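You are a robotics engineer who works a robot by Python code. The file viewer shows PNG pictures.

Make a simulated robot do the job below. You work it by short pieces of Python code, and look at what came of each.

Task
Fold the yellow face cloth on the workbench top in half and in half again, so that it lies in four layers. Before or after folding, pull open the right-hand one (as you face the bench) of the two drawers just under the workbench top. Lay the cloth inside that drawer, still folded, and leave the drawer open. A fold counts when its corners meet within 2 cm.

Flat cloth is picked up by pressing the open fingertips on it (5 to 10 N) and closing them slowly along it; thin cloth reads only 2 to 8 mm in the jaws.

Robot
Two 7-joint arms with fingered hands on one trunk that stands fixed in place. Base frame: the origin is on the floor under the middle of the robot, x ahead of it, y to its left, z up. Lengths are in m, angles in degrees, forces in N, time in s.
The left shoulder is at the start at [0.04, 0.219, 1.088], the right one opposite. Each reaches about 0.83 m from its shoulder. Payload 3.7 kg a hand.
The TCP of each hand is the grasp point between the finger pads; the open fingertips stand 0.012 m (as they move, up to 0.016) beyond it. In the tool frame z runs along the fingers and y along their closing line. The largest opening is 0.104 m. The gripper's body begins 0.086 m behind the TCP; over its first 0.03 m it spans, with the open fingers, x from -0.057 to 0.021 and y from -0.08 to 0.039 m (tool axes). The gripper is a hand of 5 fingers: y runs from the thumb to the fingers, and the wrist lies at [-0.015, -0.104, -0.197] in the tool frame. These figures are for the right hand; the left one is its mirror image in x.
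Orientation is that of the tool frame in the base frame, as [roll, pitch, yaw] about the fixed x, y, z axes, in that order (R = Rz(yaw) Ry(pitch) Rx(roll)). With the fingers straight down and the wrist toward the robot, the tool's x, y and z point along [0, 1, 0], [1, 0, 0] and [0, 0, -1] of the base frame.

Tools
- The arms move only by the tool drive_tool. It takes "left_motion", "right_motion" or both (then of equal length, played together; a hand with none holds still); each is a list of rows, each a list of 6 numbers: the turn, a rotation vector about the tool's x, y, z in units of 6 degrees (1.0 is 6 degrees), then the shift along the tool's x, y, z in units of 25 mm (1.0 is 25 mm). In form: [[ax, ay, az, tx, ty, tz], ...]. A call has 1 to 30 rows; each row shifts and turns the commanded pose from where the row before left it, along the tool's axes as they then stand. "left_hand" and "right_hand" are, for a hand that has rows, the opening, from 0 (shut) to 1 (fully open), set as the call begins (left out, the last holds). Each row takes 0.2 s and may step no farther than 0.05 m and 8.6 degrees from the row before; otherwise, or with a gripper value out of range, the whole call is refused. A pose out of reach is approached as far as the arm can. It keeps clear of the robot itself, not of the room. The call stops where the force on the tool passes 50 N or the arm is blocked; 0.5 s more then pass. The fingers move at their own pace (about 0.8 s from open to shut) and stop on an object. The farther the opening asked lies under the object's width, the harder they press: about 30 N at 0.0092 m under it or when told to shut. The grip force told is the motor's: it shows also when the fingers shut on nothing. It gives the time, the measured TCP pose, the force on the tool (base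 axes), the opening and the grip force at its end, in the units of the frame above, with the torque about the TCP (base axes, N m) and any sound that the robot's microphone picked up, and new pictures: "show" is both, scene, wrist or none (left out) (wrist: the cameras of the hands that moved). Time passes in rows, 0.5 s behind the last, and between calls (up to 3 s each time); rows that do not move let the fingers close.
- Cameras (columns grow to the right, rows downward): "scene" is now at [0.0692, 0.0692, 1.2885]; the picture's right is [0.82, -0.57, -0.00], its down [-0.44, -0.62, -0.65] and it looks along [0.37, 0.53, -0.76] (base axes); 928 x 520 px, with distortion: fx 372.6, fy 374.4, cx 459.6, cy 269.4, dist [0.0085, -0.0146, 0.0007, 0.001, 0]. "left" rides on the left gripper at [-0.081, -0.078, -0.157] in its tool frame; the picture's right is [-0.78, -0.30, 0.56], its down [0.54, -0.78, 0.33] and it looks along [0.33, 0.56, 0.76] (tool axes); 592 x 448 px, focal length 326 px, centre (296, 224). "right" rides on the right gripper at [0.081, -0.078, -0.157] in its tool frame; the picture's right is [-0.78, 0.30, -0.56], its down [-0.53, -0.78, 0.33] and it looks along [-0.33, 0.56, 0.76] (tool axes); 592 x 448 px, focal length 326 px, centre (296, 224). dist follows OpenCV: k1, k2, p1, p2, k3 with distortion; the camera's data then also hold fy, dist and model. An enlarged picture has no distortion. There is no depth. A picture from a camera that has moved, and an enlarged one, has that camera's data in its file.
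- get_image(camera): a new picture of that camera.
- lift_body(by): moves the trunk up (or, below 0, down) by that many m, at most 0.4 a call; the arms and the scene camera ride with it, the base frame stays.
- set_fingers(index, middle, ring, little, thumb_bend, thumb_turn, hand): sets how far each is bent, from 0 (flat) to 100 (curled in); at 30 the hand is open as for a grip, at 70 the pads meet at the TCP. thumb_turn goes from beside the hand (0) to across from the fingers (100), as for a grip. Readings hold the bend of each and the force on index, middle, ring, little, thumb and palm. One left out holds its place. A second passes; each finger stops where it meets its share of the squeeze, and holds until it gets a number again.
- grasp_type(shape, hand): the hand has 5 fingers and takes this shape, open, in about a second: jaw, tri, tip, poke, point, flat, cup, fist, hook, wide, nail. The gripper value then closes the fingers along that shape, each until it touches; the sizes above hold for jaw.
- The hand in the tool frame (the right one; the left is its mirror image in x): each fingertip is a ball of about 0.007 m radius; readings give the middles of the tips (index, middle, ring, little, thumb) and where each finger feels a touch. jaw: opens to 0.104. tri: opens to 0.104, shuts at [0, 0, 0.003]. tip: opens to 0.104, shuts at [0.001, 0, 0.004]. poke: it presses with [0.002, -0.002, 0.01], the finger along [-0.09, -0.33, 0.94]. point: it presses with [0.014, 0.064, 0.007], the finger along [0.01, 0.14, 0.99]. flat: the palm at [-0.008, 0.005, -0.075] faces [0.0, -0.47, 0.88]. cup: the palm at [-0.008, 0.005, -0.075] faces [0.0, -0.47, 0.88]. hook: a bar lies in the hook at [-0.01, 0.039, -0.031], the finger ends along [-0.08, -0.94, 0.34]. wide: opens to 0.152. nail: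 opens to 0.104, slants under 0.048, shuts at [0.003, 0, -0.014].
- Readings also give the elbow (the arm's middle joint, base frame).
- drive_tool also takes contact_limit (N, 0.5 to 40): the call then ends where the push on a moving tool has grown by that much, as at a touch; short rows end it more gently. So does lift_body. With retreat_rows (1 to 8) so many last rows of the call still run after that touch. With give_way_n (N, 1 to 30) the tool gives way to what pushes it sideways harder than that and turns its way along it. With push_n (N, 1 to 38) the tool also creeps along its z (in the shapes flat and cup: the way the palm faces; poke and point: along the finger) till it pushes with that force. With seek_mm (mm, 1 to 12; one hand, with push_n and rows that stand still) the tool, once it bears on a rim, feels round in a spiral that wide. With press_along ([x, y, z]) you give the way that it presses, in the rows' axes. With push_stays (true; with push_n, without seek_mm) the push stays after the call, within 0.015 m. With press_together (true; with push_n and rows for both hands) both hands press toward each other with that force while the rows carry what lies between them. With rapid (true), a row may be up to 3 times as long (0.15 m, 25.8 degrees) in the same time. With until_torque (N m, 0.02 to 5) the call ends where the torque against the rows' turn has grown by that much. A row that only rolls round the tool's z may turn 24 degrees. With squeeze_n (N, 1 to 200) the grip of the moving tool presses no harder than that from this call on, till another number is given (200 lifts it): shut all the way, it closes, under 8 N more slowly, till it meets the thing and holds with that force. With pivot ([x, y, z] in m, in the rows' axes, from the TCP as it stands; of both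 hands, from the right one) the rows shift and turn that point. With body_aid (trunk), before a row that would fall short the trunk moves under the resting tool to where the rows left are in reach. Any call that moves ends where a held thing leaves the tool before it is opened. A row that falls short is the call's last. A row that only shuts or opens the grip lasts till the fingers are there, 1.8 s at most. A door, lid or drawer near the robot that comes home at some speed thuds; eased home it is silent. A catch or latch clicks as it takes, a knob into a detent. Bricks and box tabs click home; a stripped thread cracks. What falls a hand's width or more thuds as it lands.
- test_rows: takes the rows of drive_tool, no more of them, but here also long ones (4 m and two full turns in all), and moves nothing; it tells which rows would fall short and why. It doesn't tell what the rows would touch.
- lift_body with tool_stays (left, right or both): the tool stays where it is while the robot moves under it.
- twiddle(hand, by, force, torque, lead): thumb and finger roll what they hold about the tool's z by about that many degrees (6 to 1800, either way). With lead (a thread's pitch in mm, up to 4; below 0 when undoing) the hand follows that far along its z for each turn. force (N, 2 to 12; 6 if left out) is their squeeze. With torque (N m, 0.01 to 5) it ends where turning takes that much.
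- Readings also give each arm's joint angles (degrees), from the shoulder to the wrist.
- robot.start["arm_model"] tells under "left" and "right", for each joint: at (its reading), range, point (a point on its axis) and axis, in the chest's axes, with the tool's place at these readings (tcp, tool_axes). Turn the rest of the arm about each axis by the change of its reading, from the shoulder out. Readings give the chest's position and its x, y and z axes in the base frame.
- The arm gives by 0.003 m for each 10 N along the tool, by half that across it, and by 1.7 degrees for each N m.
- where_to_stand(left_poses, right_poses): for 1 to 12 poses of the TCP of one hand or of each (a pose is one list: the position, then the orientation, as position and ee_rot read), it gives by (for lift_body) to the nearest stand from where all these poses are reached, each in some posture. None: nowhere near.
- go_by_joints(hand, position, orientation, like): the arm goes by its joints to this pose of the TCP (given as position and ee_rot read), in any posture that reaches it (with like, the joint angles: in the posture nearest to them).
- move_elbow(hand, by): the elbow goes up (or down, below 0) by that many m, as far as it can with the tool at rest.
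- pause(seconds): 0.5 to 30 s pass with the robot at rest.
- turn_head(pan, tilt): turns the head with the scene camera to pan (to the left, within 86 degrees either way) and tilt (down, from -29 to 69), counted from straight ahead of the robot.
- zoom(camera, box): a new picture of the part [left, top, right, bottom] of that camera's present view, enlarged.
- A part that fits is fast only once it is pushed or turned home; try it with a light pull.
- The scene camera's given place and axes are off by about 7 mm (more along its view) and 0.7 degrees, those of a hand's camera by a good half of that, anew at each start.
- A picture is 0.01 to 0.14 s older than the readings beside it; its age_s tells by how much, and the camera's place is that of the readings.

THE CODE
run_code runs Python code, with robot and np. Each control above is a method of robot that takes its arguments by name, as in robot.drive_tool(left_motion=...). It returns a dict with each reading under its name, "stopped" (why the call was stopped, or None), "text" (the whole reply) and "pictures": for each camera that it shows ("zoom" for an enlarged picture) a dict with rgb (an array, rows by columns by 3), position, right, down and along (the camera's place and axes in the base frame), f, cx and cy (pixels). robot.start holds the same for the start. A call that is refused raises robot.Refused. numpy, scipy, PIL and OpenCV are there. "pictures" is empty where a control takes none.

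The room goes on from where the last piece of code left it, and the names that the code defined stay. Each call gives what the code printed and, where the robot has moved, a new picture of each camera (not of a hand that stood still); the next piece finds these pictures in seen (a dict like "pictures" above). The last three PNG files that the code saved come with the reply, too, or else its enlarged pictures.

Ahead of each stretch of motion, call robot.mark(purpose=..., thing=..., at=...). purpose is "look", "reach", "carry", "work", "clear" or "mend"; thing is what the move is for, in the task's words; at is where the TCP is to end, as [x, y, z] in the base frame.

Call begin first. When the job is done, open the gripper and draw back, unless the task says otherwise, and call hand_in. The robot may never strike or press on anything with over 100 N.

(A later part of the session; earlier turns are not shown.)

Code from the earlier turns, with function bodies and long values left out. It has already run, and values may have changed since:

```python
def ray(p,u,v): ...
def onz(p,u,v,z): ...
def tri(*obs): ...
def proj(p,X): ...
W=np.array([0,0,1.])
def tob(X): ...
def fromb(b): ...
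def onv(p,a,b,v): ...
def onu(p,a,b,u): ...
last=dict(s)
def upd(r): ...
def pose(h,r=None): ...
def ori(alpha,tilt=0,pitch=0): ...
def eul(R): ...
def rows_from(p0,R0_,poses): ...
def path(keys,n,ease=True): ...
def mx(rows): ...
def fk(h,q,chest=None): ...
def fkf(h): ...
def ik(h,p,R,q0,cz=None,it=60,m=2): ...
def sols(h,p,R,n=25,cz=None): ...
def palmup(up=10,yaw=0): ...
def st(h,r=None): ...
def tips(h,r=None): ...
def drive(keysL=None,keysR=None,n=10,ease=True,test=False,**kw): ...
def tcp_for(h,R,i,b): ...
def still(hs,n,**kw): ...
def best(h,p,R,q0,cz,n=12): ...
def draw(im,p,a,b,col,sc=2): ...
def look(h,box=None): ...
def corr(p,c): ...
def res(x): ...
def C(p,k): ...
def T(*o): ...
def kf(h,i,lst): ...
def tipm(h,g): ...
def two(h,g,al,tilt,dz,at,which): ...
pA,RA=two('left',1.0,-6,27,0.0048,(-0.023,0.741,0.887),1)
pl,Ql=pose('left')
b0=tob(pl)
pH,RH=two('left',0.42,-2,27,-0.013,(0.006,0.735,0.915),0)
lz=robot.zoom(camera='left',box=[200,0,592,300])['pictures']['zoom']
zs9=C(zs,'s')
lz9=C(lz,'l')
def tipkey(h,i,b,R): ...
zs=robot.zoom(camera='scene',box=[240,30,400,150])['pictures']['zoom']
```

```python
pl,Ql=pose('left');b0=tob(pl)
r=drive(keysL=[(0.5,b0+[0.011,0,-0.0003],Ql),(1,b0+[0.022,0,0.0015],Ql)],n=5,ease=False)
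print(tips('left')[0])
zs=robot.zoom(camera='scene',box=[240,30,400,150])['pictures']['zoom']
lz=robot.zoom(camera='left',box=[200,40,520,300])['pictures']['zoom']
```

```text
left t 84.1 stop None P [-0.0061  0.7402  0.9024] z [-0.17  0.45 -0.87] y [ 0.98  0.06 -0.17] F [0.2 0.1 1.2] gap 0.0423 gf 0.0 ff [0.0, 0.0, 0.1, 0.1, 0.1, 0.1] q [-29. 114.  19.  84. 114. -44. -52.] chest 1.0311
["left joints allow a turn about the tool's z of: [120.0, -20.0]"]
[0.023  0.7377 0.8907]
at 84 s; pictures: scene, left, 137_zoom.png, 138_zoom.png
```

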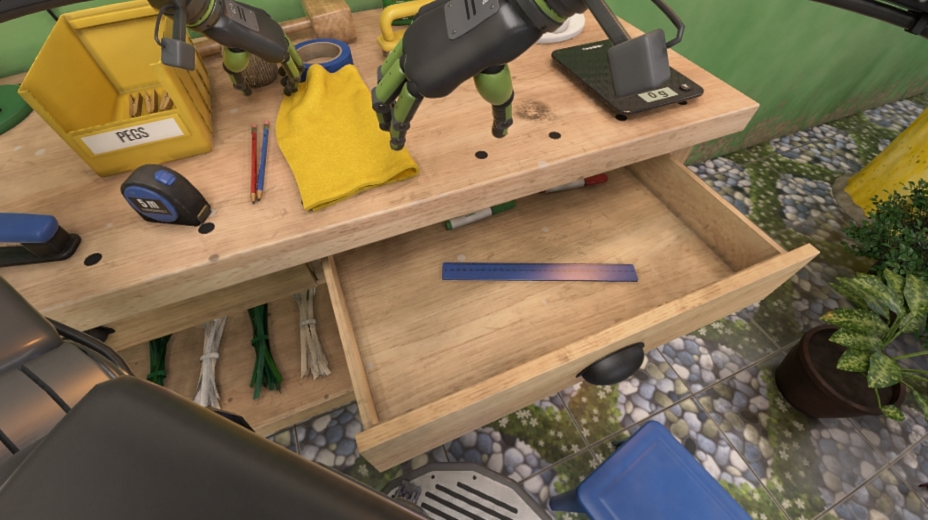

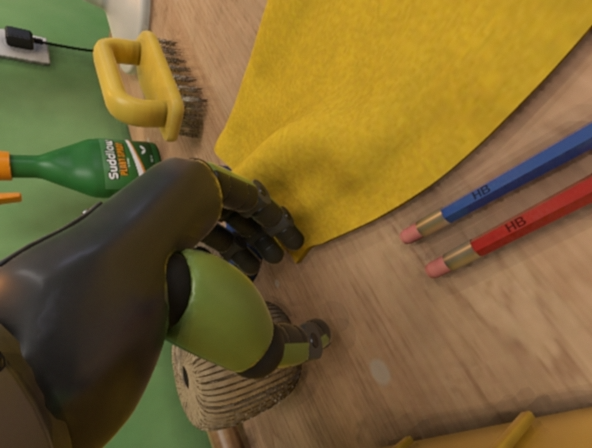

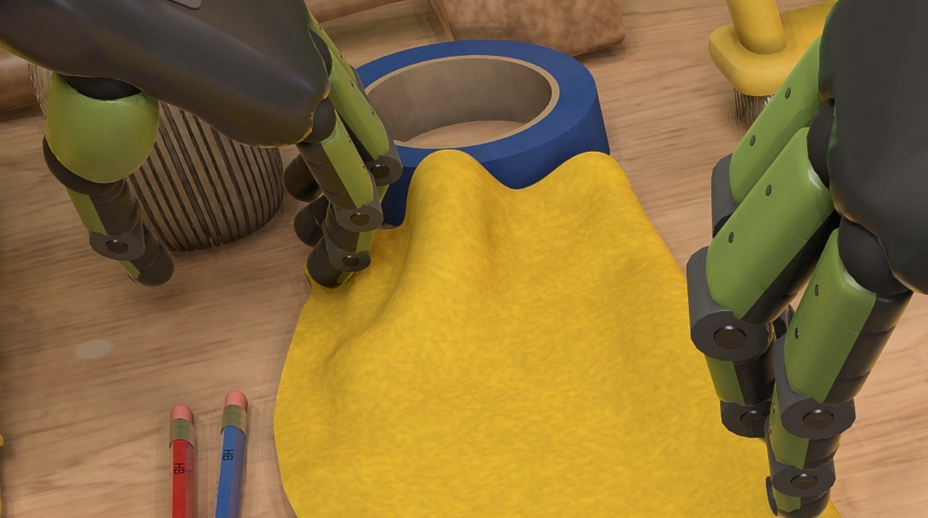

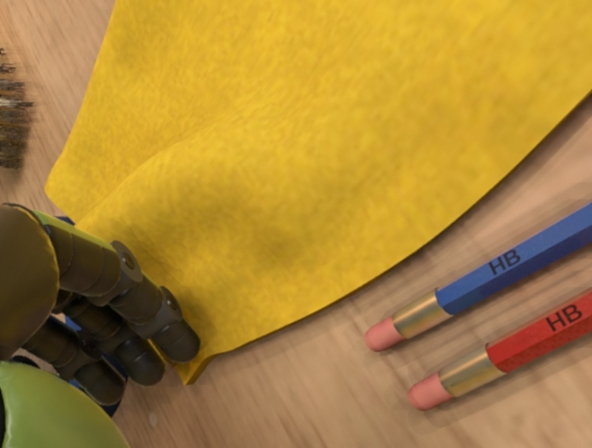

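```python
def kt(h,i,R,lst): return [(t,tcp_for(h,R,i,b),R) for t,b in lst]
kL=kt('left',0,RH,[(0.25,(0.033,0.737,0.897)),(0.5,(0.052,0.735,0.902)),(1,(0.09,0.732,0.903))])
robot.mark(purpose="mend",thing="yellow face cloth",at=list(fromb(kL[-1][1])))
r=drive(keysL=kL,n=8,ease=False)
print(tips('left'))
zs=robot.zoom(camera='scene',box=[240,30,400,150])['pictures']['zoom']
```

```text
left t 86.2 stop None P [0.0603 0.734  0.9144] z [-0.17  0.45 -0.87] y [ 0.99  0.04 -0.17] F [0.4 0.4 0.4] gap 0.0421 gf 0.0 ff [0.1, 0.0, 0.0, 0.1, 0.0, 0.0] q [-38. 124.  25.  81. 118. -41. -47.] chest 1.0311
["left joints allow a turn about the tool's z of: [70.0, -20.0]"]
[[0.0881 0.7321 0.9032]
 [0.089  0.7469 0.911 ]
 [0.0903 0.7604 0.9222]
 [0.0953 0.7685 0.9391]
 [0.0311 0.7341 0.9161]]
at 86 s; pictures: scene, left, 141_zoom.png
```

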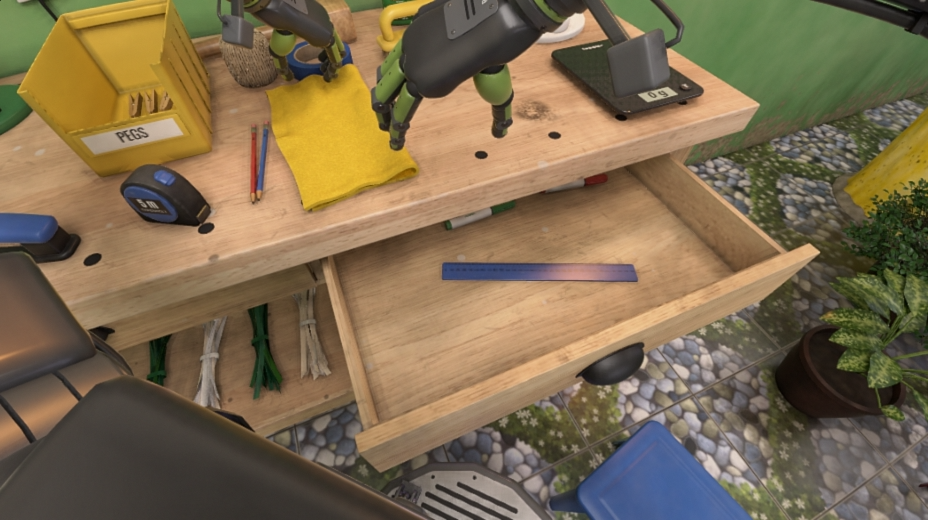

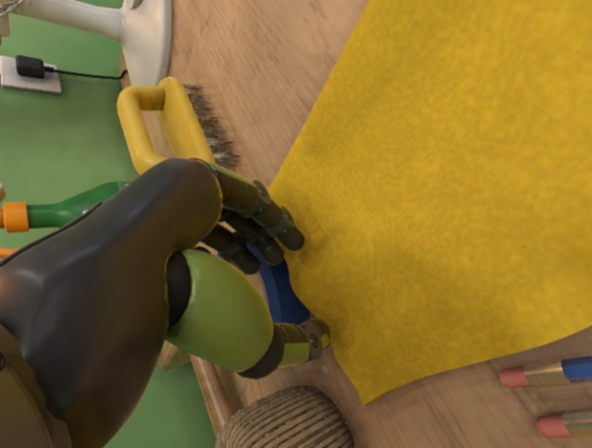

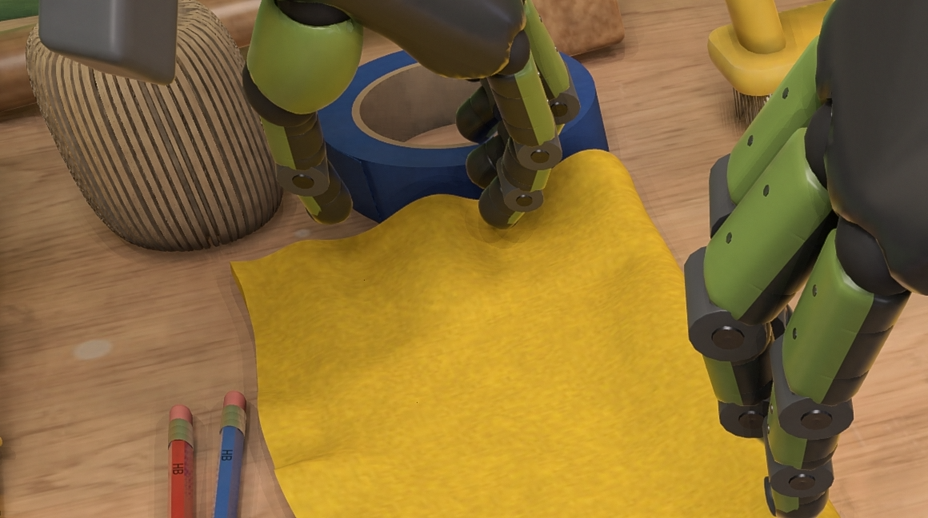

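```python
pA,RA=two('left',0.42,22,25,0.0025,(0.028,0.738,0.894),0)
print(pA,pA+tob(RA@tipm('left',0.42)[1]),'wrist',pA+tob(RA@np.array([0.015,-0.104,-0.197])),'cam',pA+tob(RA@np.array([-0.081,-0.078,-0.157])))
Sb=C(seen['scene'],'s')
bn=tob(onz(Sb,213,152,0.88));print('bin foot',bn,'top',onv(Sb,192,79,bn[1]),onu(Sb,172,2,bn[0]))
kL=[(0.5,pA+[0.012,0,0.028],RA),(1,pA,RA)]
drive(keysL=kL,n=9,test=True)
```

```text
[-0.0005  0.7316  0.8969] [-0.0285  0.723   0.8915] wrist [-0.0917  0.6252  1.0707] cam [-0.0371  0.5703  0.9966]
bin foot [-0.0981  0.635   0.88  ] top [-0.074   0.635   0.9788] [-0.0981  0.8704  0.9927]
every row is in reach
left fingertips at the last pose, as now bent (base frame): [[0.542, 0.502, 0.894], [0.548, 0.516, 0.901], [0.553, 0.529, 0.912], [0.558, 0.536, 0.929], [0.492, 0.531, 0.892]]
at 86 s; pictures: scene
```

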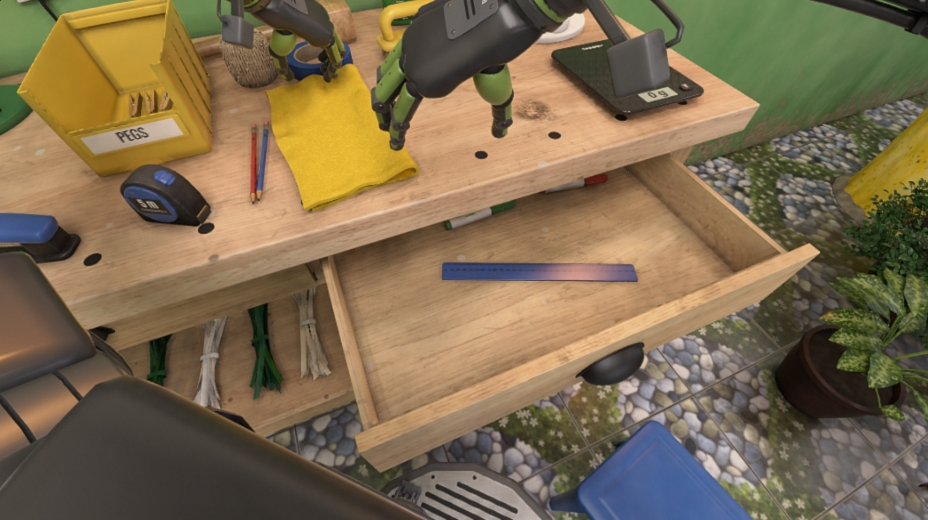

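```python
pA,RA=two('left',0.37,26,25,0.002,(0.028,0.738,0.895),0)
robot.mark(purpose="mend",thing="yellow face cloth",at=list(fromb(pA)))
r=drive(keysL=[(0.5,pA+[0.014,0,0.03],RA),(1,pA,RA)],n=9,left_hand=0.37)
r=still(['left'],5,push_n=4,press_along=[float(x) for x in RA.T@(-W)])
print(tips('left'))
zs=robot.zoom(camera='scene',box=[240,30,400,150])['pictures']['zoom']
```

```text
left t 88.2 stop None P [0.0013 0.7298 0.8983] z [-0.09  0.42 -0.9 ] y [0.91 0.4  0.09] F [-0.5  1.5  1.2] gap 0.0388 gf 0.1 ff [0.0, 0.1, 0.0, 0.0, 0.0, 0.0] q [-16. 117.  -1.  97.  94. -24.  -8.] chest 1.0307
["left joints allow a turn about the tool's z of: [0.0, 0.0]"]
left t 89.5 stop None P [0.0021 0.73   0.8961] z [-0.09  0.43 -0.9 ] y [0.91 0.4  0.1 ] F [-0.4  0.2  4.5] gap 0.0392 gf 0.0 ff [0.0, 0.1, 0.1, 0.0, 1.3, 0.0] q [-16. 117.  -1.  97.  93. -23.  -7.] chest 1.0298
[[ 0.0283  0.737   0.8923]
 [ 0.0218  0.7515  0.8999]
 [ 0.0165  0.7629  0.9104]
 [ 0.0117  0.771   0.9285]
 [-0.0229  0.7206  0.891 ]]
at 90 s; pictures: scene, left, 147_zoom.png
```

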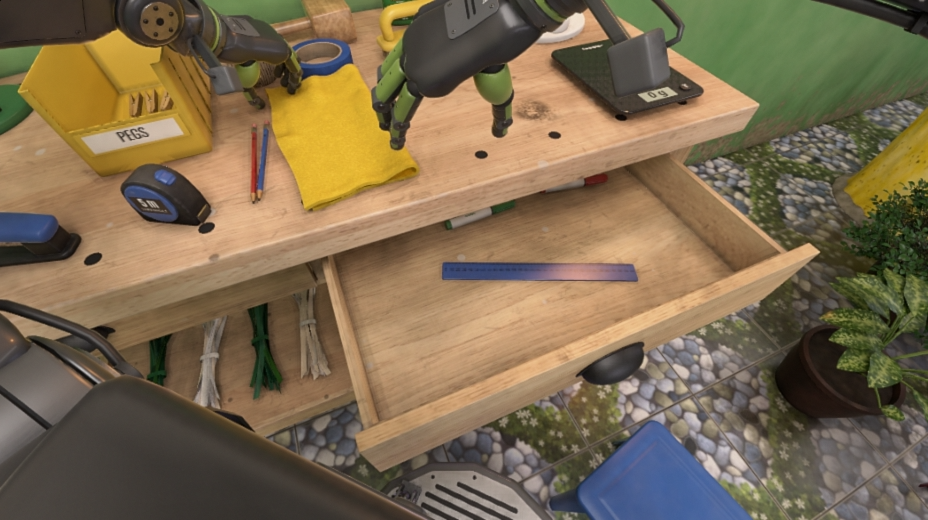

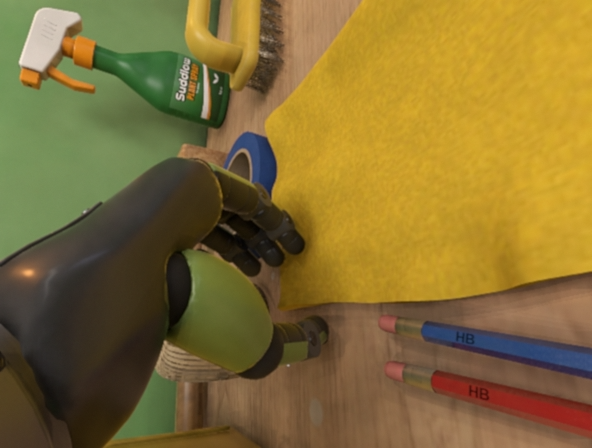

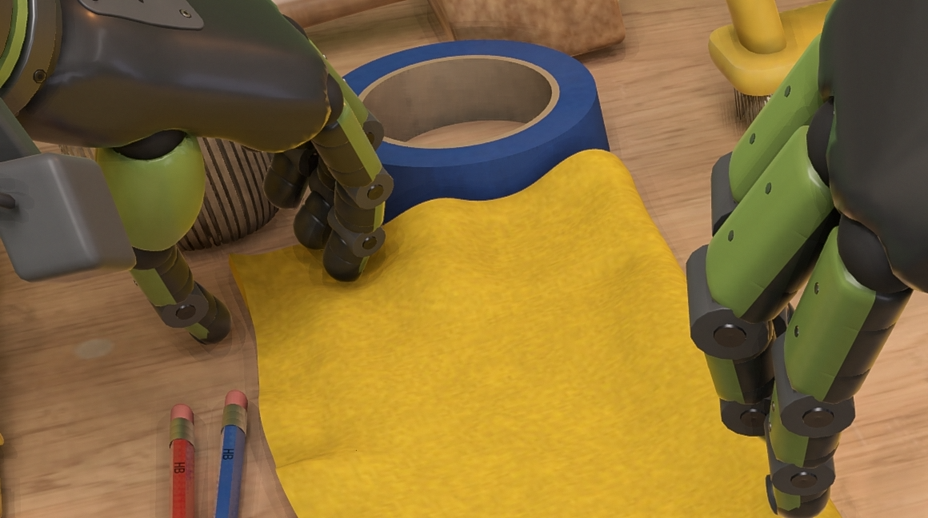

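```python
r=still(['left'],5,push_n=3,press_along=[float(x) for x in RA.T@(-W)],left_hand=0.0)
print(tips('left'))
zs=robot.zoom(camera='scene',box=[240,30,400,150])['pictures']['zoom']
a=look('left',[220,190,400,370])
```

```text
left t 91.4 stop None P [0.0033 0.7312 0.8985] z [-0.08  0.42 -0.9 ] y [0.91 0.4  0.1 ] F [0.2 0.4 4.2] gap 0.0 gf 0.0 ff [0.1, 0.0, 0.0, 0.1, 0.0, 0.0] q [-16. 116.  -0.  96.  95. -24.  -8.] chest 1.0298
[[ 0.0153  0.7329  0.8926]
 [-0.001   0.742   0.8984]
 [-0.0072  0.7544  0.909 ]
 [-0.0113  0.7618  0.9272]
 [-0.0059  0.7304  0.8942]]
at 92 s; pictures: scene, left, 150_zoom.png, 151_zoom.png
```

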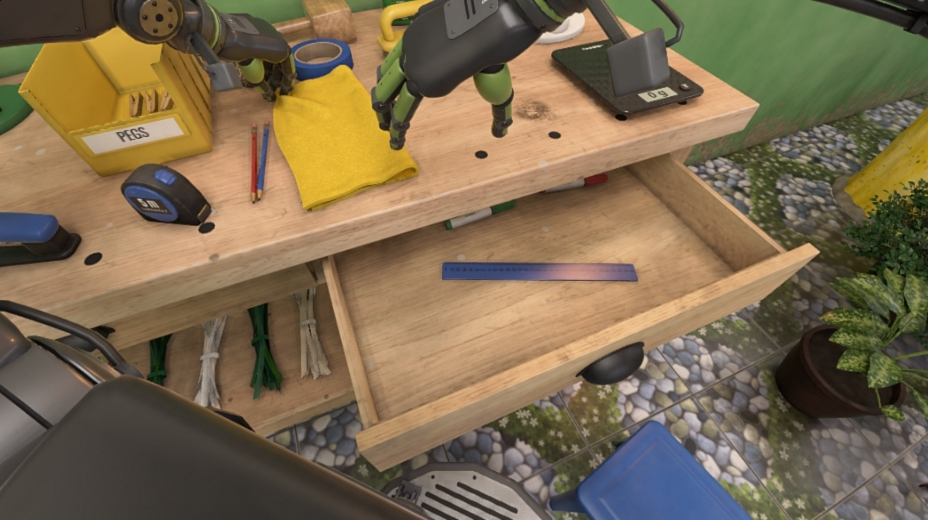

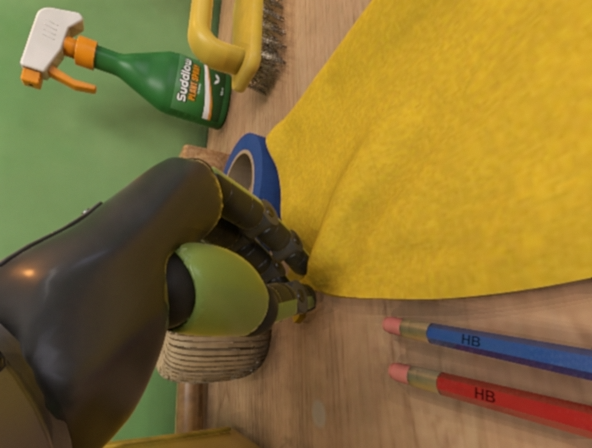

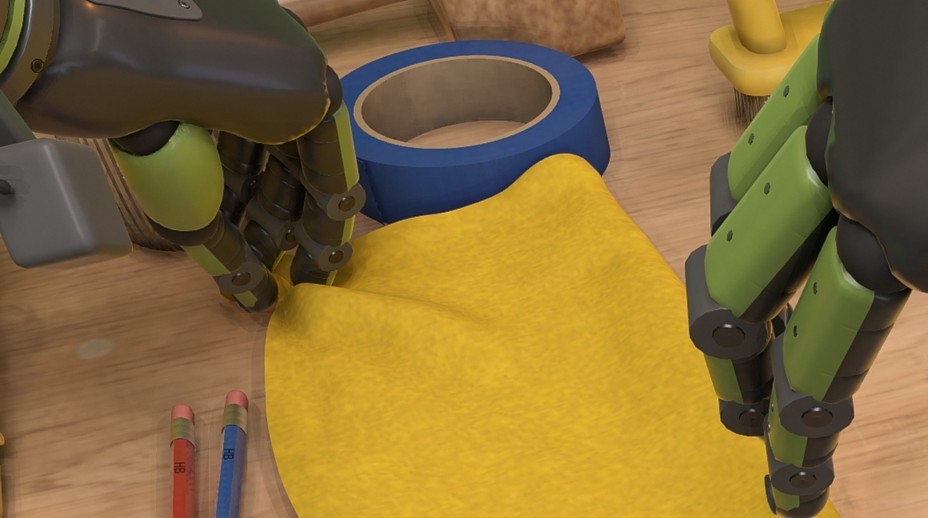

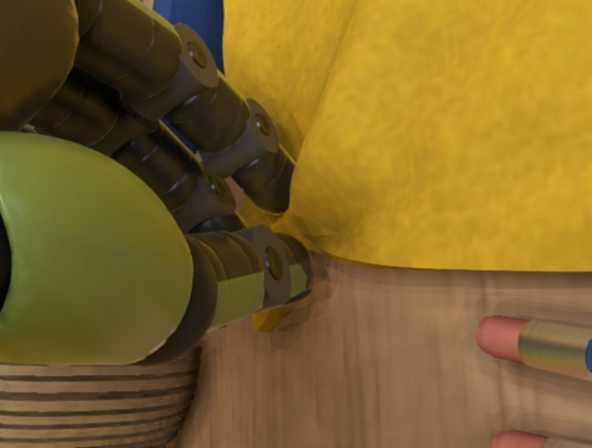

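```python
print(last['left_fingertips'],last['left_bend'])
pl,Ql=pose('left');b0=tob(pl)
robot.mark(purpose="mend",thing="yellow face cloth",at=list(fromb(b0+[0.012,0,0.035])))
r=drive(keysL=[(0.3,b0+[0,0,0.001],Ql),(1,b0+[0.012,0,0.035],Ql)],n=7,ease=False,left_hand=0.0)
print(last['left_fingertips'])
zs=robot.zoom(camera='scene',box=[240,30,400,150])['pictures']['zoom']
a=look('left',[220,190,400,370])
```

```text
[[-0.0059, 0.011, 0.005], [0.0105, 0.0003, 0.005], [0.0275, 0.0007, 0.0011], [0.0428, 0.0017, -0.0119], [0.0013, -0.0092, 0.0043]] [66.0, 71.0, 71.0, 72.0, 70.0, 100.0]
left t 93.5 stop None P [0.0137 0.7311 0.9313] z [-0.09  0.42 -0.9 ] y [0.91 0.4  0.1 ] F [0.4 0.1 0.1] gap 0.0 gf 29.9 ff [0.1, 0.0, 0.1, 0.1, 0.0, 0.0] q [-16. 118.   4.  95.  99. -29. -10.] chest 1.0298
["left joints allow a turn about the tool's z of: [140.0, 0.0]"]
[[-0.008, 0.0024, 0.0021], [0.0098, -0.0039, -0.0009], [0.0283, 0.0035, 0.0009], [0.0432, 0.0055, -0.0121], [0.0011, 0.0133, -0.0029]]
at 94 s; pictures: scene, left, 154_zoom.png, 155_zoom.png
```

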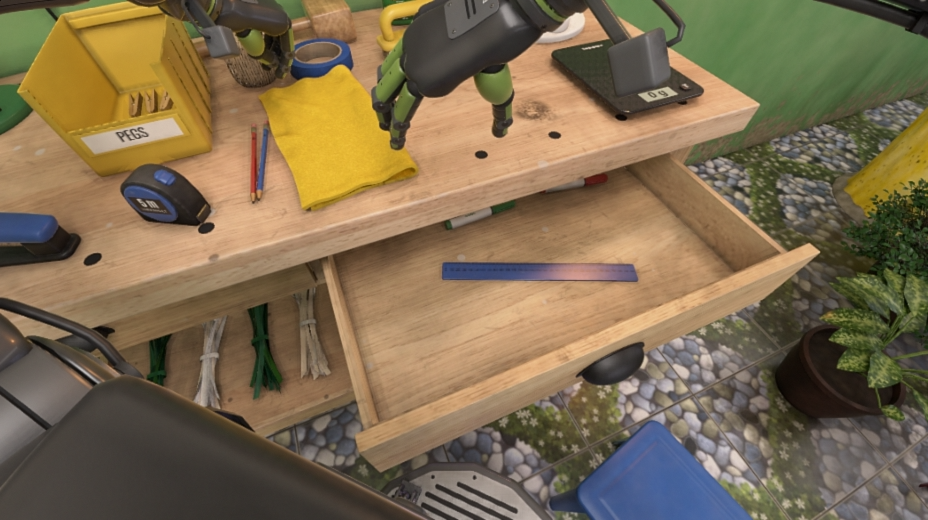

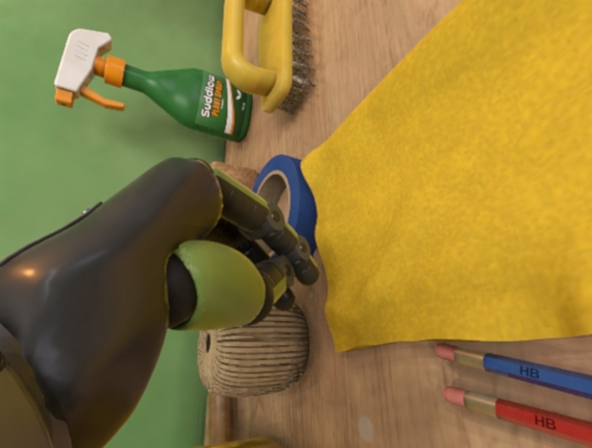

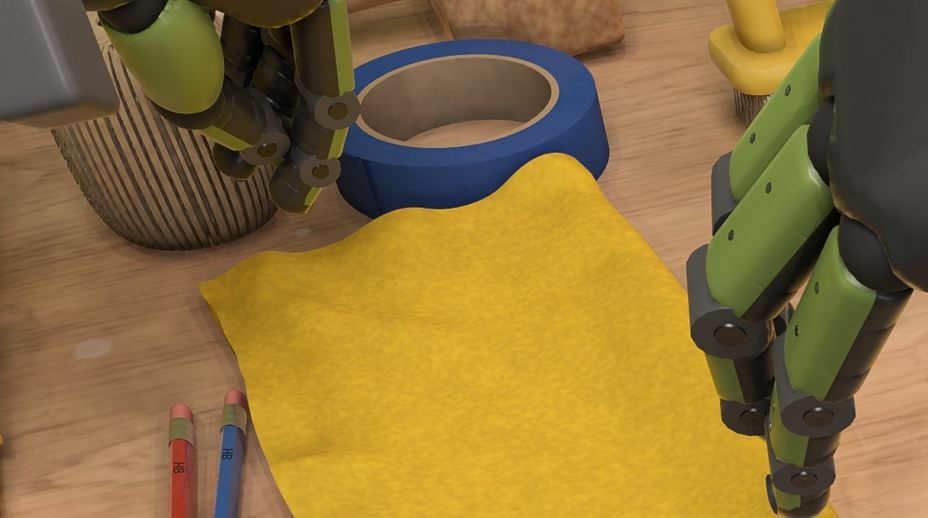

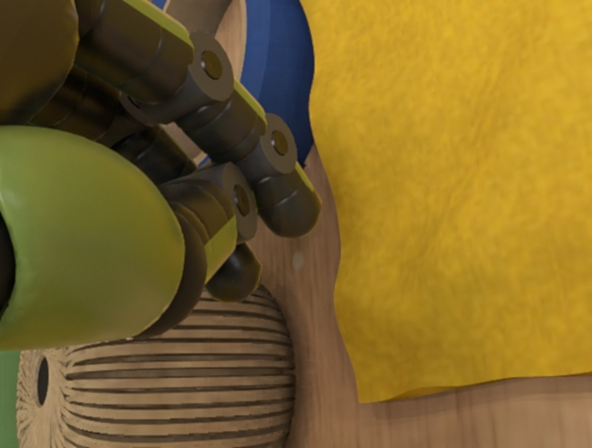

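```python
zsA=C(zs,'s');LA=C(seen['left'],'l');SA=C(seen['scene'],'s')
print('corner',T((zsA,199,285),(LA,337,352)),tob(onz(zsA,199,285,0.886)),tob(onz(LA,337,352,0.886)))
print('loop top',T((zsA,556,153),(LA,301,160)))
print('fold side',[tob(onz(zsA,*q,0.893))[:2] for q in ((590,175),(640,240),(685,295))],[tob(onz(LA,*q,0.893))[:2] for q in ((315,150),(380,85),(458,5))])
print('edge',[tob(onz(LA,*q,0.886))[:2] for q in ((400,344),(470,340),(540,338),(590,334))])
print('erasers',tob(onz(LA,437,351,0.884)),tob(onz(LA,445,393,0.884)))
```

```text
corner (array([-0.0241,  0.7563,  0.884 ]), [0.0001, 0.0001]) [-0.0238  0.752   0.886 ] [-0.0238  0.7537  0.886 ]
loop top (array([0.1183, 0.7639, 0.9045]), [0.0009, 0.0009])
fold side [array([0.129 , 0.7641]), array([0.1351, 0.7073]), array([0.1408, 0.6629])] [array([0.1302, 0.7622]), array([0.1391, 0.6878]), array([0.1469, 0.6321])]
edge [array([-0.0173,  0.6991]), array([-0.0145,  0.6594]), array([-0.0133,  0.6321]), array([-0.0118,  0.6171])]
erasers [-0.0199  0.6783  0.884 ] [-0.0378  0.677   0.884 ]
at 94 s; pictures: none, as the robot has not moved
```

```python
pW,RW=two('left',0.42,4,20,-0.010,(0.108,0.715,0.900),0)
robot.mark(purpose="mend",thing="yellow face cloth",at=list(fromb(pW+[0.025,0,0])))
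r=drive(keysL=[(0.45,pW+[-0.02,0,0.03],RW),(0.72,pW,RW),(1,pW+[0.025,0,0],RW)],n=14,ease=False,left_hand=0.42)
print(tips('left'))
zs=robot.zoom(camera='scene',box=[240,30,400,150])['pictures']['zoom']
```

```text
left t 96.9 stop None P [0.1056 0.7161 0.9071] z [-0.15  0.32 -0.93] y [ 0.99  0.12 -0.12] F [-0.3 -1.4  0.2] gap 0.0169 gf 0.2 ff [0.0, 0.0, 0.0, 0.1, 0.1, 0.1] q [-44. 129.  29.  78. 124. -42. -39.] chest 1.0289
["left joints allow a turn about the tool's z of: [50.0, -20.0]"]
[[0.1115 0.7093 0.9049]
 [0.1068 0.7239 0.9174]
 [0.1322 0.7457 0.9129]
 [0.1362 0.7567 0.9295]
 [0.1174 0.7139 0.9139]]
at 97 s; pictures: scene, left, 158_zoom.png
```

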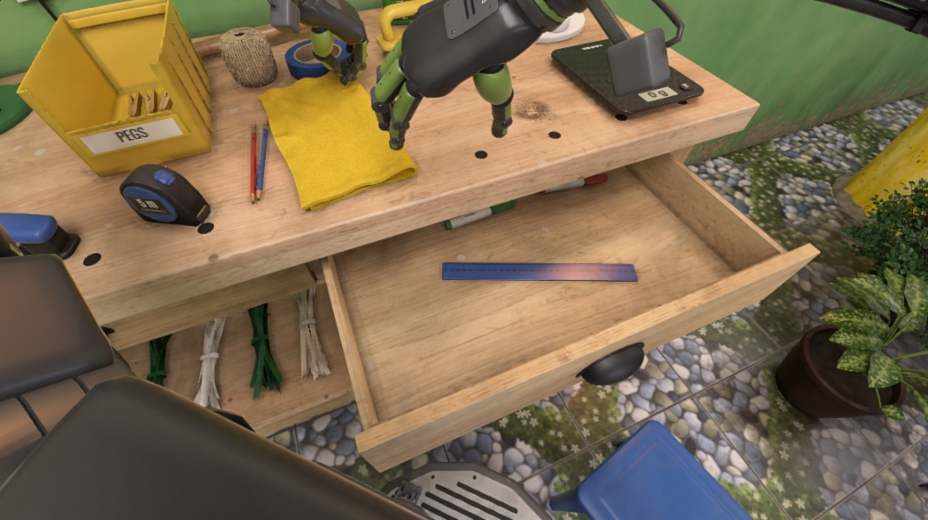

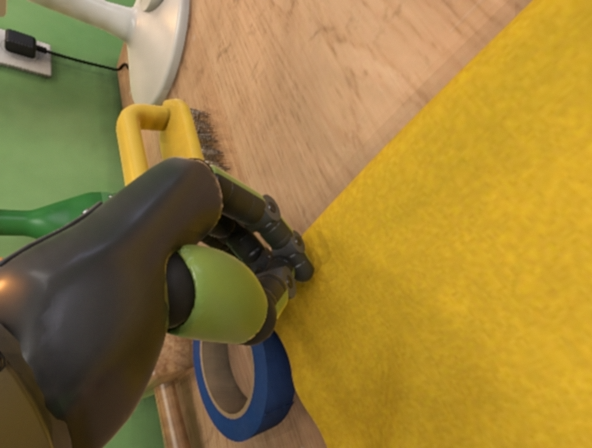

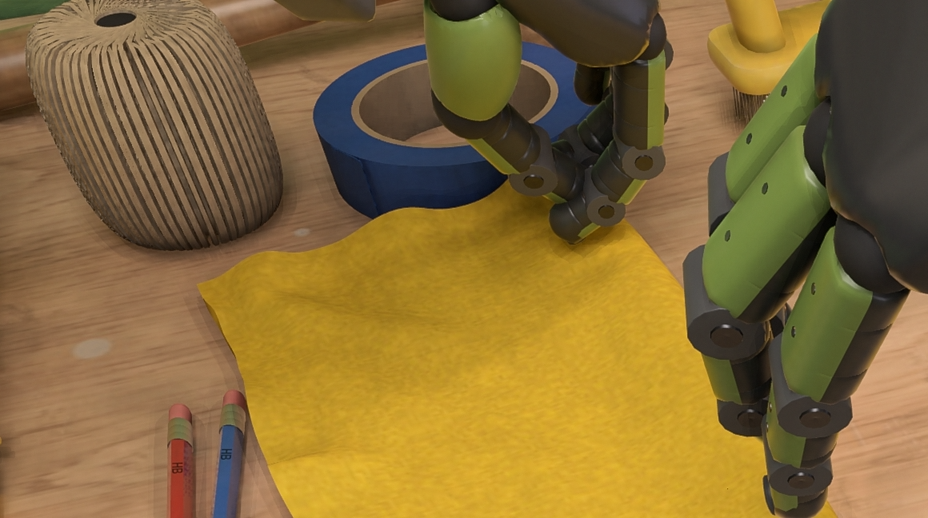

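```python
print(last['left_fingertips'],last['left_bend'])
pl,Ql=pose('left');b0=tob(pl)
robot.mark(purpose="mend",thing="yellow face cloth",at=list(fromb(b0+[-0.02,0,0.03])))
r=drive(keysL=[(1,b0+[-0.02,0,0.03],Ql)],n=3)
r=still(['left'],4,left_hand=1.0)
print(last['left_fingertips'],last['left_bend'])
```

```text
[[-0.0075, 0.0053, -0.0011], [0.0107, 0.0008, -0.0073], [0.0279, 0.029, 0.0], [0.0436, 0.0322, -0.0125], [-0.0006, 0.0106, -0.0089]] [72.0, 75.0, 53.0, 53.0, 82.0, 100.0]
left t 98.8 stop None P [0.085  0.7157 0.9384] z [-0.15  0.32 -0.93] y [ 0.99  0.11 -0.12] F [-0.4 -0.   0.4] gap 0.0169 gf 0.1 ff [0.0, 0.0, 0.0, 0.0, 0.0, 0.1] q [-38. 127.  29.  78. 124. -47. -41.] chest 1.0289
["left joints allow a turn about the tool's z of: [60.0, -30.0]"]
left t 100.8 stop None P [0.0853 0.7159 0.9382] z [-0.16  0.32 -0.93] y [ 0.99  0.11 -0.12] F [ 0.6  0.6 -0.2] gap 0.1033 gf 0.0 ff [0.0, 0.0, 0.0, 0.0, 0.0, 0.0] q [-39. 127.  29.  78. 124. -47. -41.] chest 1.0289
[[-0.0061, 0.0572, 0.003], [0.0111, 0.0588, 0.0029], [0.0281, 0.059, 0.0012], [0.0431, 0.0574, -0.0192], [0.0005, -0.0594, 0.001]] [31.0, 30.0, 30.0, 31.0, 30.0, 97.0]
at 101 s; pictures: scene, left
```

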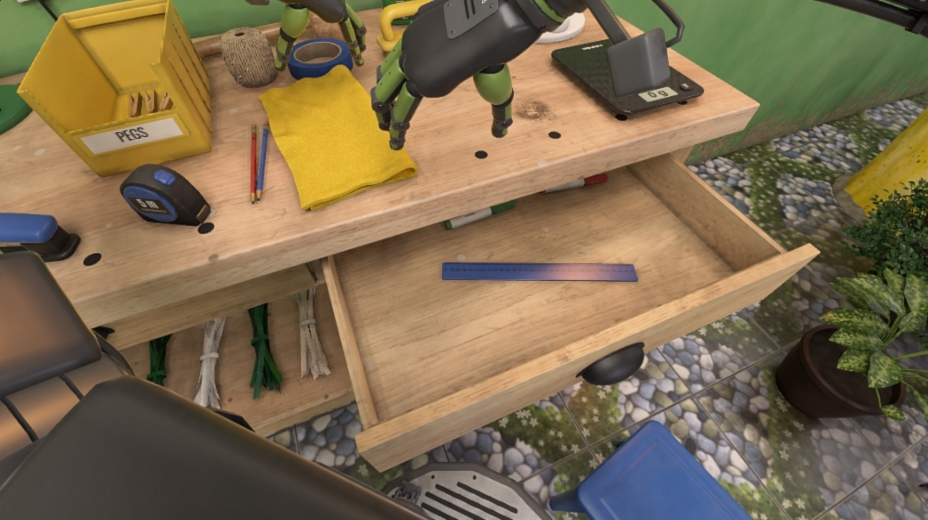

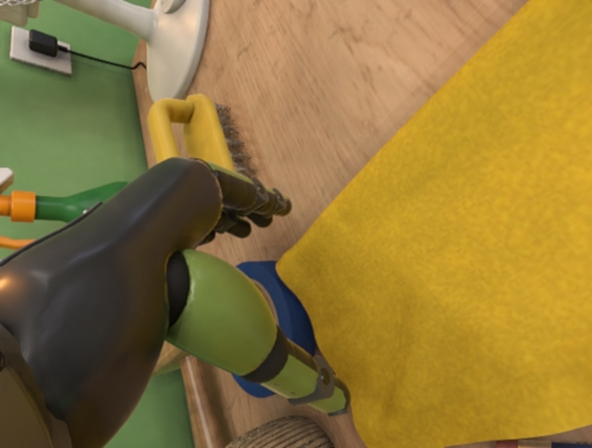

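```python
pW,RW=two('left',1.0,4,10,-0.014,(0.110,0.705,0.8995),0)
robot.mark(purpose="mend",thing="yellow face cloth",at=list(fromb(pW+[0.025,0,0])))
r=drive(keysL=[(0.3,pW+[-0.003,0,0.02],RW),(0.6,pW,RW),(1,pW+[0.025,0,0],RW)],n=12,ease=False)
print(tips('left'))
zs=robot.zoom(camera='scene',box=[240,30,400,150])['pictures']['zoom']
```

```text
left t 103.7 stop None P [0.0776 0.7041 0.9081] z [-0.12  0.16 -0.98] y [ 0.99  0.09 -0.1 ] F [ 0.3  0.4 -0.6] gap 0.1033 gf 0.0 ff [0.0, 0.0, 0.1, 0.0, 0.0, 0.0] q [-45. 124.  33.  73. 132. -52. -47.] chest 1.0289
["left joints allow a turn about the tool's z of: [50.0, -40.0]"]
[[0.1344 0.7036 0.8982]
 [0.1348 0.7207 0.9011]
 [0.134  0.7371 0.9057]
 [0.1338 0.7483 0.9285]
 [0.0186 0.6996 0.9133]]
at 104 s; pictures: scene, left, 164_zoom.png
```

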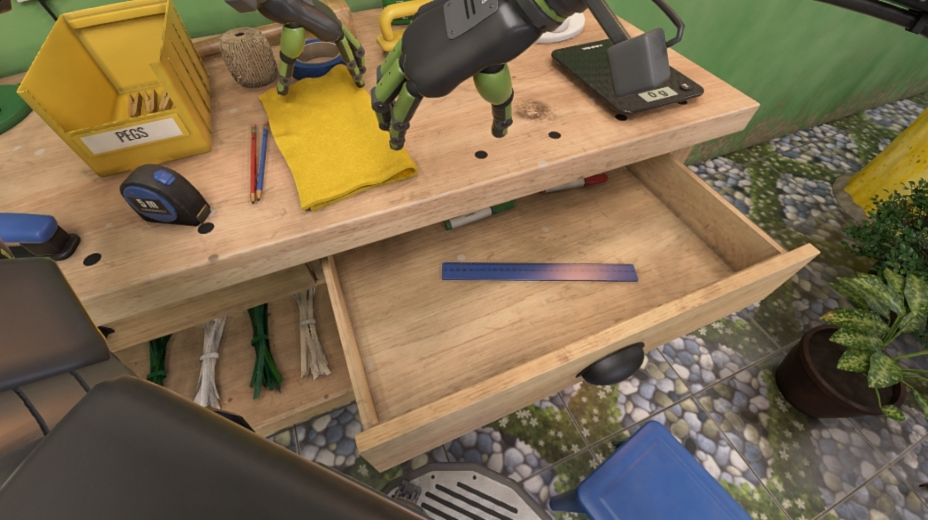

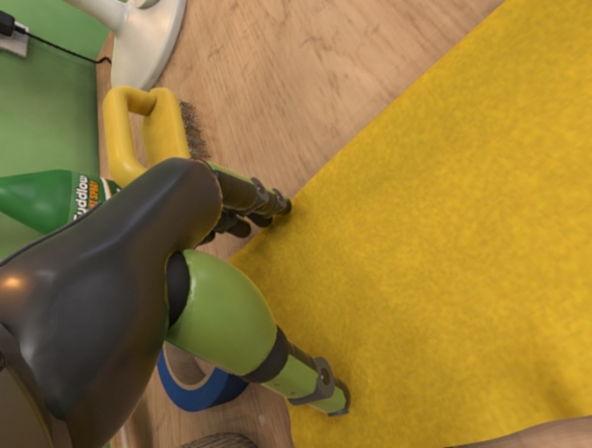

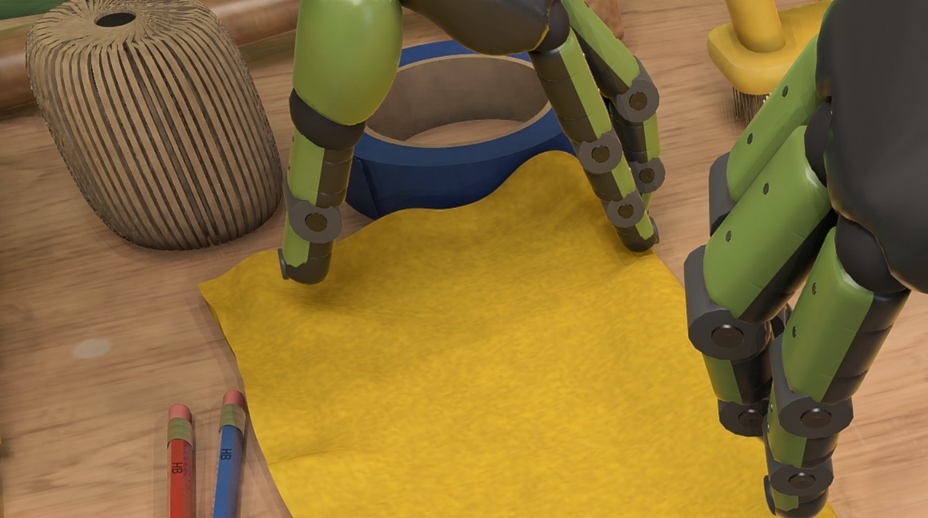

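```python
SB=C(seen['scene'],'s')
print([tob(onz(SB,*q,0.887))[:2] for q in ((302,207),(417,173),(259,95))])
RT=ori(112,0,-40)
kRw=[(1,(0.37,0.30,0.96),RT)]
drive(keysR=kRw,n=14,test=True)
a0=105
c0=np.array([0.066,0.612]);c1=np.array([0.19,0.536])
def twist(a0,n=26,z=0.898):
    out=[]
    for i in range(1,n+1):
        t=i/n;s_=0.6*t+0.4*(3*t*t-2*t**3)
        cu=np.interp(s_,[0,.12,.45,1],[c0[0],0.115,0.19,c1[0]]);cv=np.interp(s_,[0,.12,.45,.8,1],[c0[1],0.597,0.58,0.572,c1[1]])
        ang=-183.5*np.interp(s_,[0,.12,.9,1],[0,0.07,0.98,1])
        out.append((fromb((cu,cv,z)),ori(a0+ang,0,0.6),ang))
    return out
q=np.array(last['left_joint angles']);pl,Ql=pose('left')
pre=path([(0,pl,Ql),(0.3,pl+[0,0,0.04],Ql),(1,fromb((*c0,0.91)),ori(a0,0,0.6))],16)
tw=twist(a0)
for a,Q in pre+[t[:2] for t in tw]:
    q,e,P=ik('left',a,Q,q)
    print(q.round(0),round(e,3),tob(P[3]).round(2))
rl=rows_from(pl,Ql,pre[1::2]+[t[:2] for t in tw][1::2]);print(robot.test_rows(left_motion=rl)['text'])
```

```text
[array([0.002 , 0.4664]), array([0.1512, 0.472 ]), array([-0.0219,  0.752 ])]
every row is in reach
right fingertips at the last pose, as now bent (base frame): [[0.485, -0.009, 0.991], [0.501, -0.016, 0.99], [0.516, -0.024, 0.994], [0.525, -0.04, 1.006], [0.459, -0.085, 0.924]]
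[-45. 124.  33.  73. 133. -53. -47.] 0.0 [-0.21  0.47  1.15]
[-44. 124.  33.  72. 133. -54. -47.] 0.0 [-0.21  0.47  1.15]
[-43. 125.  34.  71. 133. -55. -47.] 0.0 [-0.21  0.46  1.16]
[-43. 125.  34.  71. 133. -56. -47.] 0.0 [-0.21  0.46  1.16]
[-42. 126.  34.  70. 133. -57. -47.] 0.0 [-0.2   0.46  1.16]
[-40. 126.  31.  73. 131. -53. -38.] 0.0 [-0.21  0.46  1.17]
[-35. 127.  25.  79. 126. -48. -22.] 0.0 [-0.21  0.45  1.18]
[-30. 130.  17.  84. 121. -43.  -5.] 0.0 [-0.21  0.44  1.2 ]
[-26. 135.  10.  89. 117. -38.  14.] 0.0 [-0.2   0.42  1.23]
[-24. 142.   4.  94. 114. -34.  32.] 0.0 [-0.18  0.41  1.25]
[-23. 145.   2.  98. 106. -36.  51.] 0.0 [-0.17  0.4   1.26]
[-23. 145.   5. 101.  99. -42.  69.] 0.0 [-0.17  0.4   1.26]
[-24. 145.   7. 104.  95. -48.  82.] 0.0 [-0.17  0.4   1.26]
[-25. 145.  10. 106.  93. -54.  92.] 0.0 [-0.16  0.4   1.26]
[-26. 145.  12. 107.  92. -58. 101.] 0.0 [-0.16  0.41  1.26]
[-27. 145.  13. 108.  92. -61. 107.] 0.0 [-0.16  0.41  1.25]
[-30. 145.  14. 108.  90. -60. 108.] 0.0 [-0.15  0.41  1.25]
[-30. 145.  16. 108.  89. -59. 106.] 0.0 [-0.15  0.42  1.25]
[-31. 145.  18. 108.  88. -59. 105.] 0.0 [-0.14  0.42  1.25]
[-33. 145.  20. 108.  88. -58. 103.] 0.0 [-0.14  0.42  1.24]
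[-32. 143.  21. 109.  86. -55.  97.] 0.0 [-0.15  0.42  1.24]
[-32. 142.  21. 109.  84. -51.  90.] 0.0 [-0.16  0.43  1.23]
[-33. 140.  22. 109.  84. -47.  82.] 0.0 [-0.16  0.43  1.23]
[-33. 138.  23. 108.  85. -43.  71.] 0.0 [-0.17  0.44  1.22]
[-35. 136.  25. 106.  89. -39.  59.] 0.0 [-0.18  0.44  1.21]
[-37. 133.  28. 104.  95. -37.  43.] 0.0 [-0.18  0.45  1.2 ]
[-41. 131.  32. 100. 102. -36.  26.] 0.0 [-0.18  0.46  1.18]
[-45. 130.  38.  97. 111. -38.   9.] 0.0 [-0.18  0.47  1.17]
[-50. 127.  44.  93. 118. -42.  -9.] 0.0 [-0.18  0.47  1.15]
[-55. 126.  50.  89. 125. -47. -24.] 0.0 [-0.18  0.48  1.14]
[-59. 127.  55.  84. 131. -53. -39.] 0.0 [-0.17  0.48  1.12]
[-63. 128.  59.  79. 135. -59. -51.] 0.0 [-0.16  0.49  1.12]
[-64. 131.  59.  74. 141. -65. -63.] 0.0 [-0.15  0.49  1.12]
[-64. 134.  56.  68. 148. -71. -75.] 0.0 [-0.13  0.49  1.12]
[-64. 138.  52.  63. 153. -77. -86.] 0.0 [-0.11  0.49  1.13]
[-64. 143.  48.  58. 158. -83. -95.] 0.0 [-0.09  0.48  1.13]
[ -64.  145.   46.   56.  160.  -87. -102.] 0.002 [-0.07  0.48  1.14]
[ -64.  145.   47.   58.  158.  -89. -107.] 0.008 [-0.07  0.48  1.14]
[ -64.  145.   49.   59.  156.  -90. -109.] 0.01 [-0.07  0.48  1.14]
[ -64.  145.   49.   60.  156.  -90. -110.] 0.009 [-0.07  0.48  1.14]
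[ -64.  145.   50.   61.  155.  -90. -110.] 0.008 [-0.07  0.48  1.14]
[ -64.  145.   50.   62.  155.  -91. -110.] 0.008 [-0.07  0.48  1.14]
every row is in reach
left fingertips at the last pose, as now bent (base frame): [[0.478, 0.201, 0.895], [0.491, 0.19, 0.894], [0.505, 0.181, 0.897], [0.518, 0.174, 0.917], [0.547, 0.295, 0.898]]
at 104 s; pictures: scene
```

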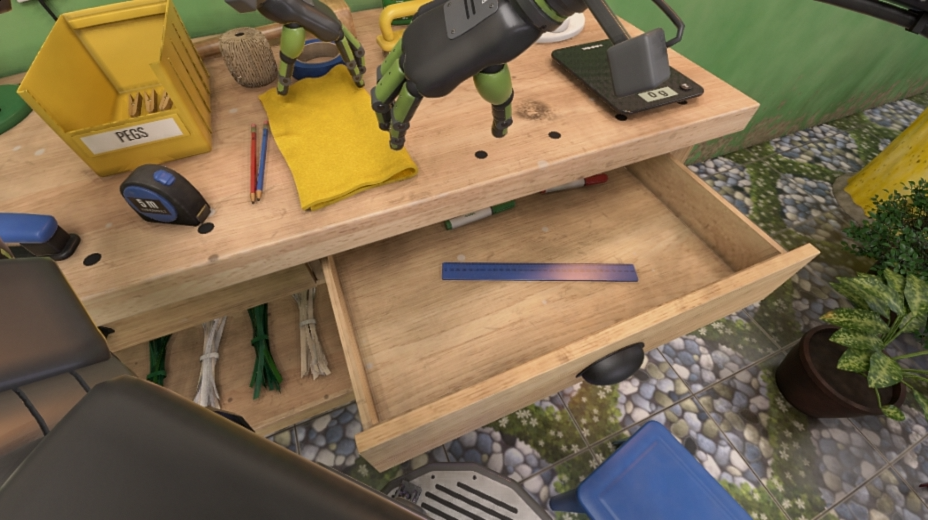

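```python
for cz in (1.03,1.10):
  for u_,pt in ((0.12,-45),(0.17,-45),(0.22,-45),(0.17,-30)):
    print(cz,u_,pt)
    ss=[o for o in sols('left',fromb((u_,0.40,0.872)),ori(90,0,pt),30,cz) if o[3][3][2]>0.96]
    for e,mg,q,P in ss[:3]: print('   ',round(e,4),round(mg),q.round(0),'elbow',tob(P[3]).round(2),'wrist',P[5].round(2))
for pt in (0,20):
    print('end',pt)
    for e,mg,q,P in sols('left',fromb((0.17,0.675,0.91)),ori(90,0,pt),20)[:3]: print('   ',round(e,4),round(mg),q.round(0),'elbow',tob(P[3]).round(2))
```

```text
1.03 0.12 -45
    0.0 4 [ 125.   -9. -139.  139. -100.  111.    4.] elbow [0.1  0.33 1.2 ] wrist [0.21 0.06 0.94]
    0.0 3 [ 124.   -9. -139.  139. -100.  112.    4.] elbow [0.1  0.33 1.19] wrist [0.21 0.06 0.94]
    0.0 3 [ 124.   -8. -139.  139. -100.  112.    4.] elbow [0.1  0.33 1.19] wrist [0.21 0.06 0.94]
1.03 0.17 -45
    0.0 2 [ 134.  -21. -143.  129.  -95.   96.   -3.] elbow [0.12 0.25 1.22] wrist [0.24 0.02 0.94]
1.03 0.22 -45
    0.0 5 [ 128.  -17. -140.  119.   81. -102.  167.] elbow [0.12 0.28 1.2 ] wrist [ 0.28 -0.01  0.94]
    0.0 3 [ 121.  -10. -135.  119. -105.  112.  -15.] elbow [0.12 0.33 1.18] wrist [ 0.28 -0.01  0.94]
    0.0 3 [ 121.  -10. -135.  119.   75. -112.  165.] elbow [0.12 0.33 1.18] wrist [ 0.28 -0.01  0.94]
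1.03 0.17 -30
    0.0 10 [ 135.   -4. -137.  132.  -99.   92.  -15.] elbow [0.06 0.32 1.24] wrist [0.26 0.04 0.99]
    0.0001 4 [ 121.    8. -126.  132.   73. -111.  161.] elbow [0.05 0.4  1.19] wrist [0.26 0.04 0.99]
    0.0 3 [ 121.    9. -126.  132. -107.  112.  -19.] elbow [0.05 0.4  1.18] wrist [0.26 0.04 0.99]
1.1 0.12 -45
1.1 0.17 -45
    0.0002 2 [ 110.  -13. -144.  123. -106.  113.    1.] elbow [0.14 0.33 1.19] wrist [0.24 0.02 0.94]
    0.0001 2 [ 110.  -13. -144.  123. -106.  113.    1.] elbow [0.14 0.33 1.19] wrist [0.24 0.02 0.94]
1.1 0.22 -45
    0.0001 4 [ 111.  -16. -143.  113. -107.  110.   -8.] elbow [0.15 0.32 1.19] wrist [ 0.28 -0.01  0.94]
    0.0 2 [ 113.  -19. -145.  113. -104.  106.   -7.] elbow [0.15 0.3  1.2 ] wrist [ 0.28 -0.01  0.94]
1.1 0.17 -30
    0.0 8 [ 117.   -3. -139.  128. -109.  101.   -8.] elbow [0.1  0.37 1.23] wrist [0.26 0.04 0.99]
    0.0 8 [ 117.   -3. -139.  128. -109.  101.   -8.] elbow [0.1  0.37 1.23] wrist [0.26 0.04 0.99]
    0.0 8 [ 118.   -4. -139.  128. -108.  100.   -7.] elbow [0.1  0.36 1.24] wrist [0.26 0.04 0.99]
end 0
    0.0001 24 [  97.   48.  -87.   83. -123.   91. -103.] elbow [-0.13  0.5   1.06]
    0.0 16 [  84.   46.  -65.   83. -134.   99. -110.] elbow [-0.11  0.5   1.01]
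    0.0 12 [  78.   43.  -55.   83.   39. -103.   66.] elbow [-0.1   0.5   0.99]
end 20
    0.0 18 [ 119.   37. -129.   60.  105.  -76.   61.] elbow [-0.09  0.48  1.15]
    0.0 17 [  94.   41.  -75.   60. -112.   98. -120.] elbow [-0.09  0.5   1.05]
    0.0 13 [  83.  -10.   52.   60.  -64. -100.    3.] elbow [0.12 0.38 1.01]
at 104 s; pictures: none, as the robot has not moved
```

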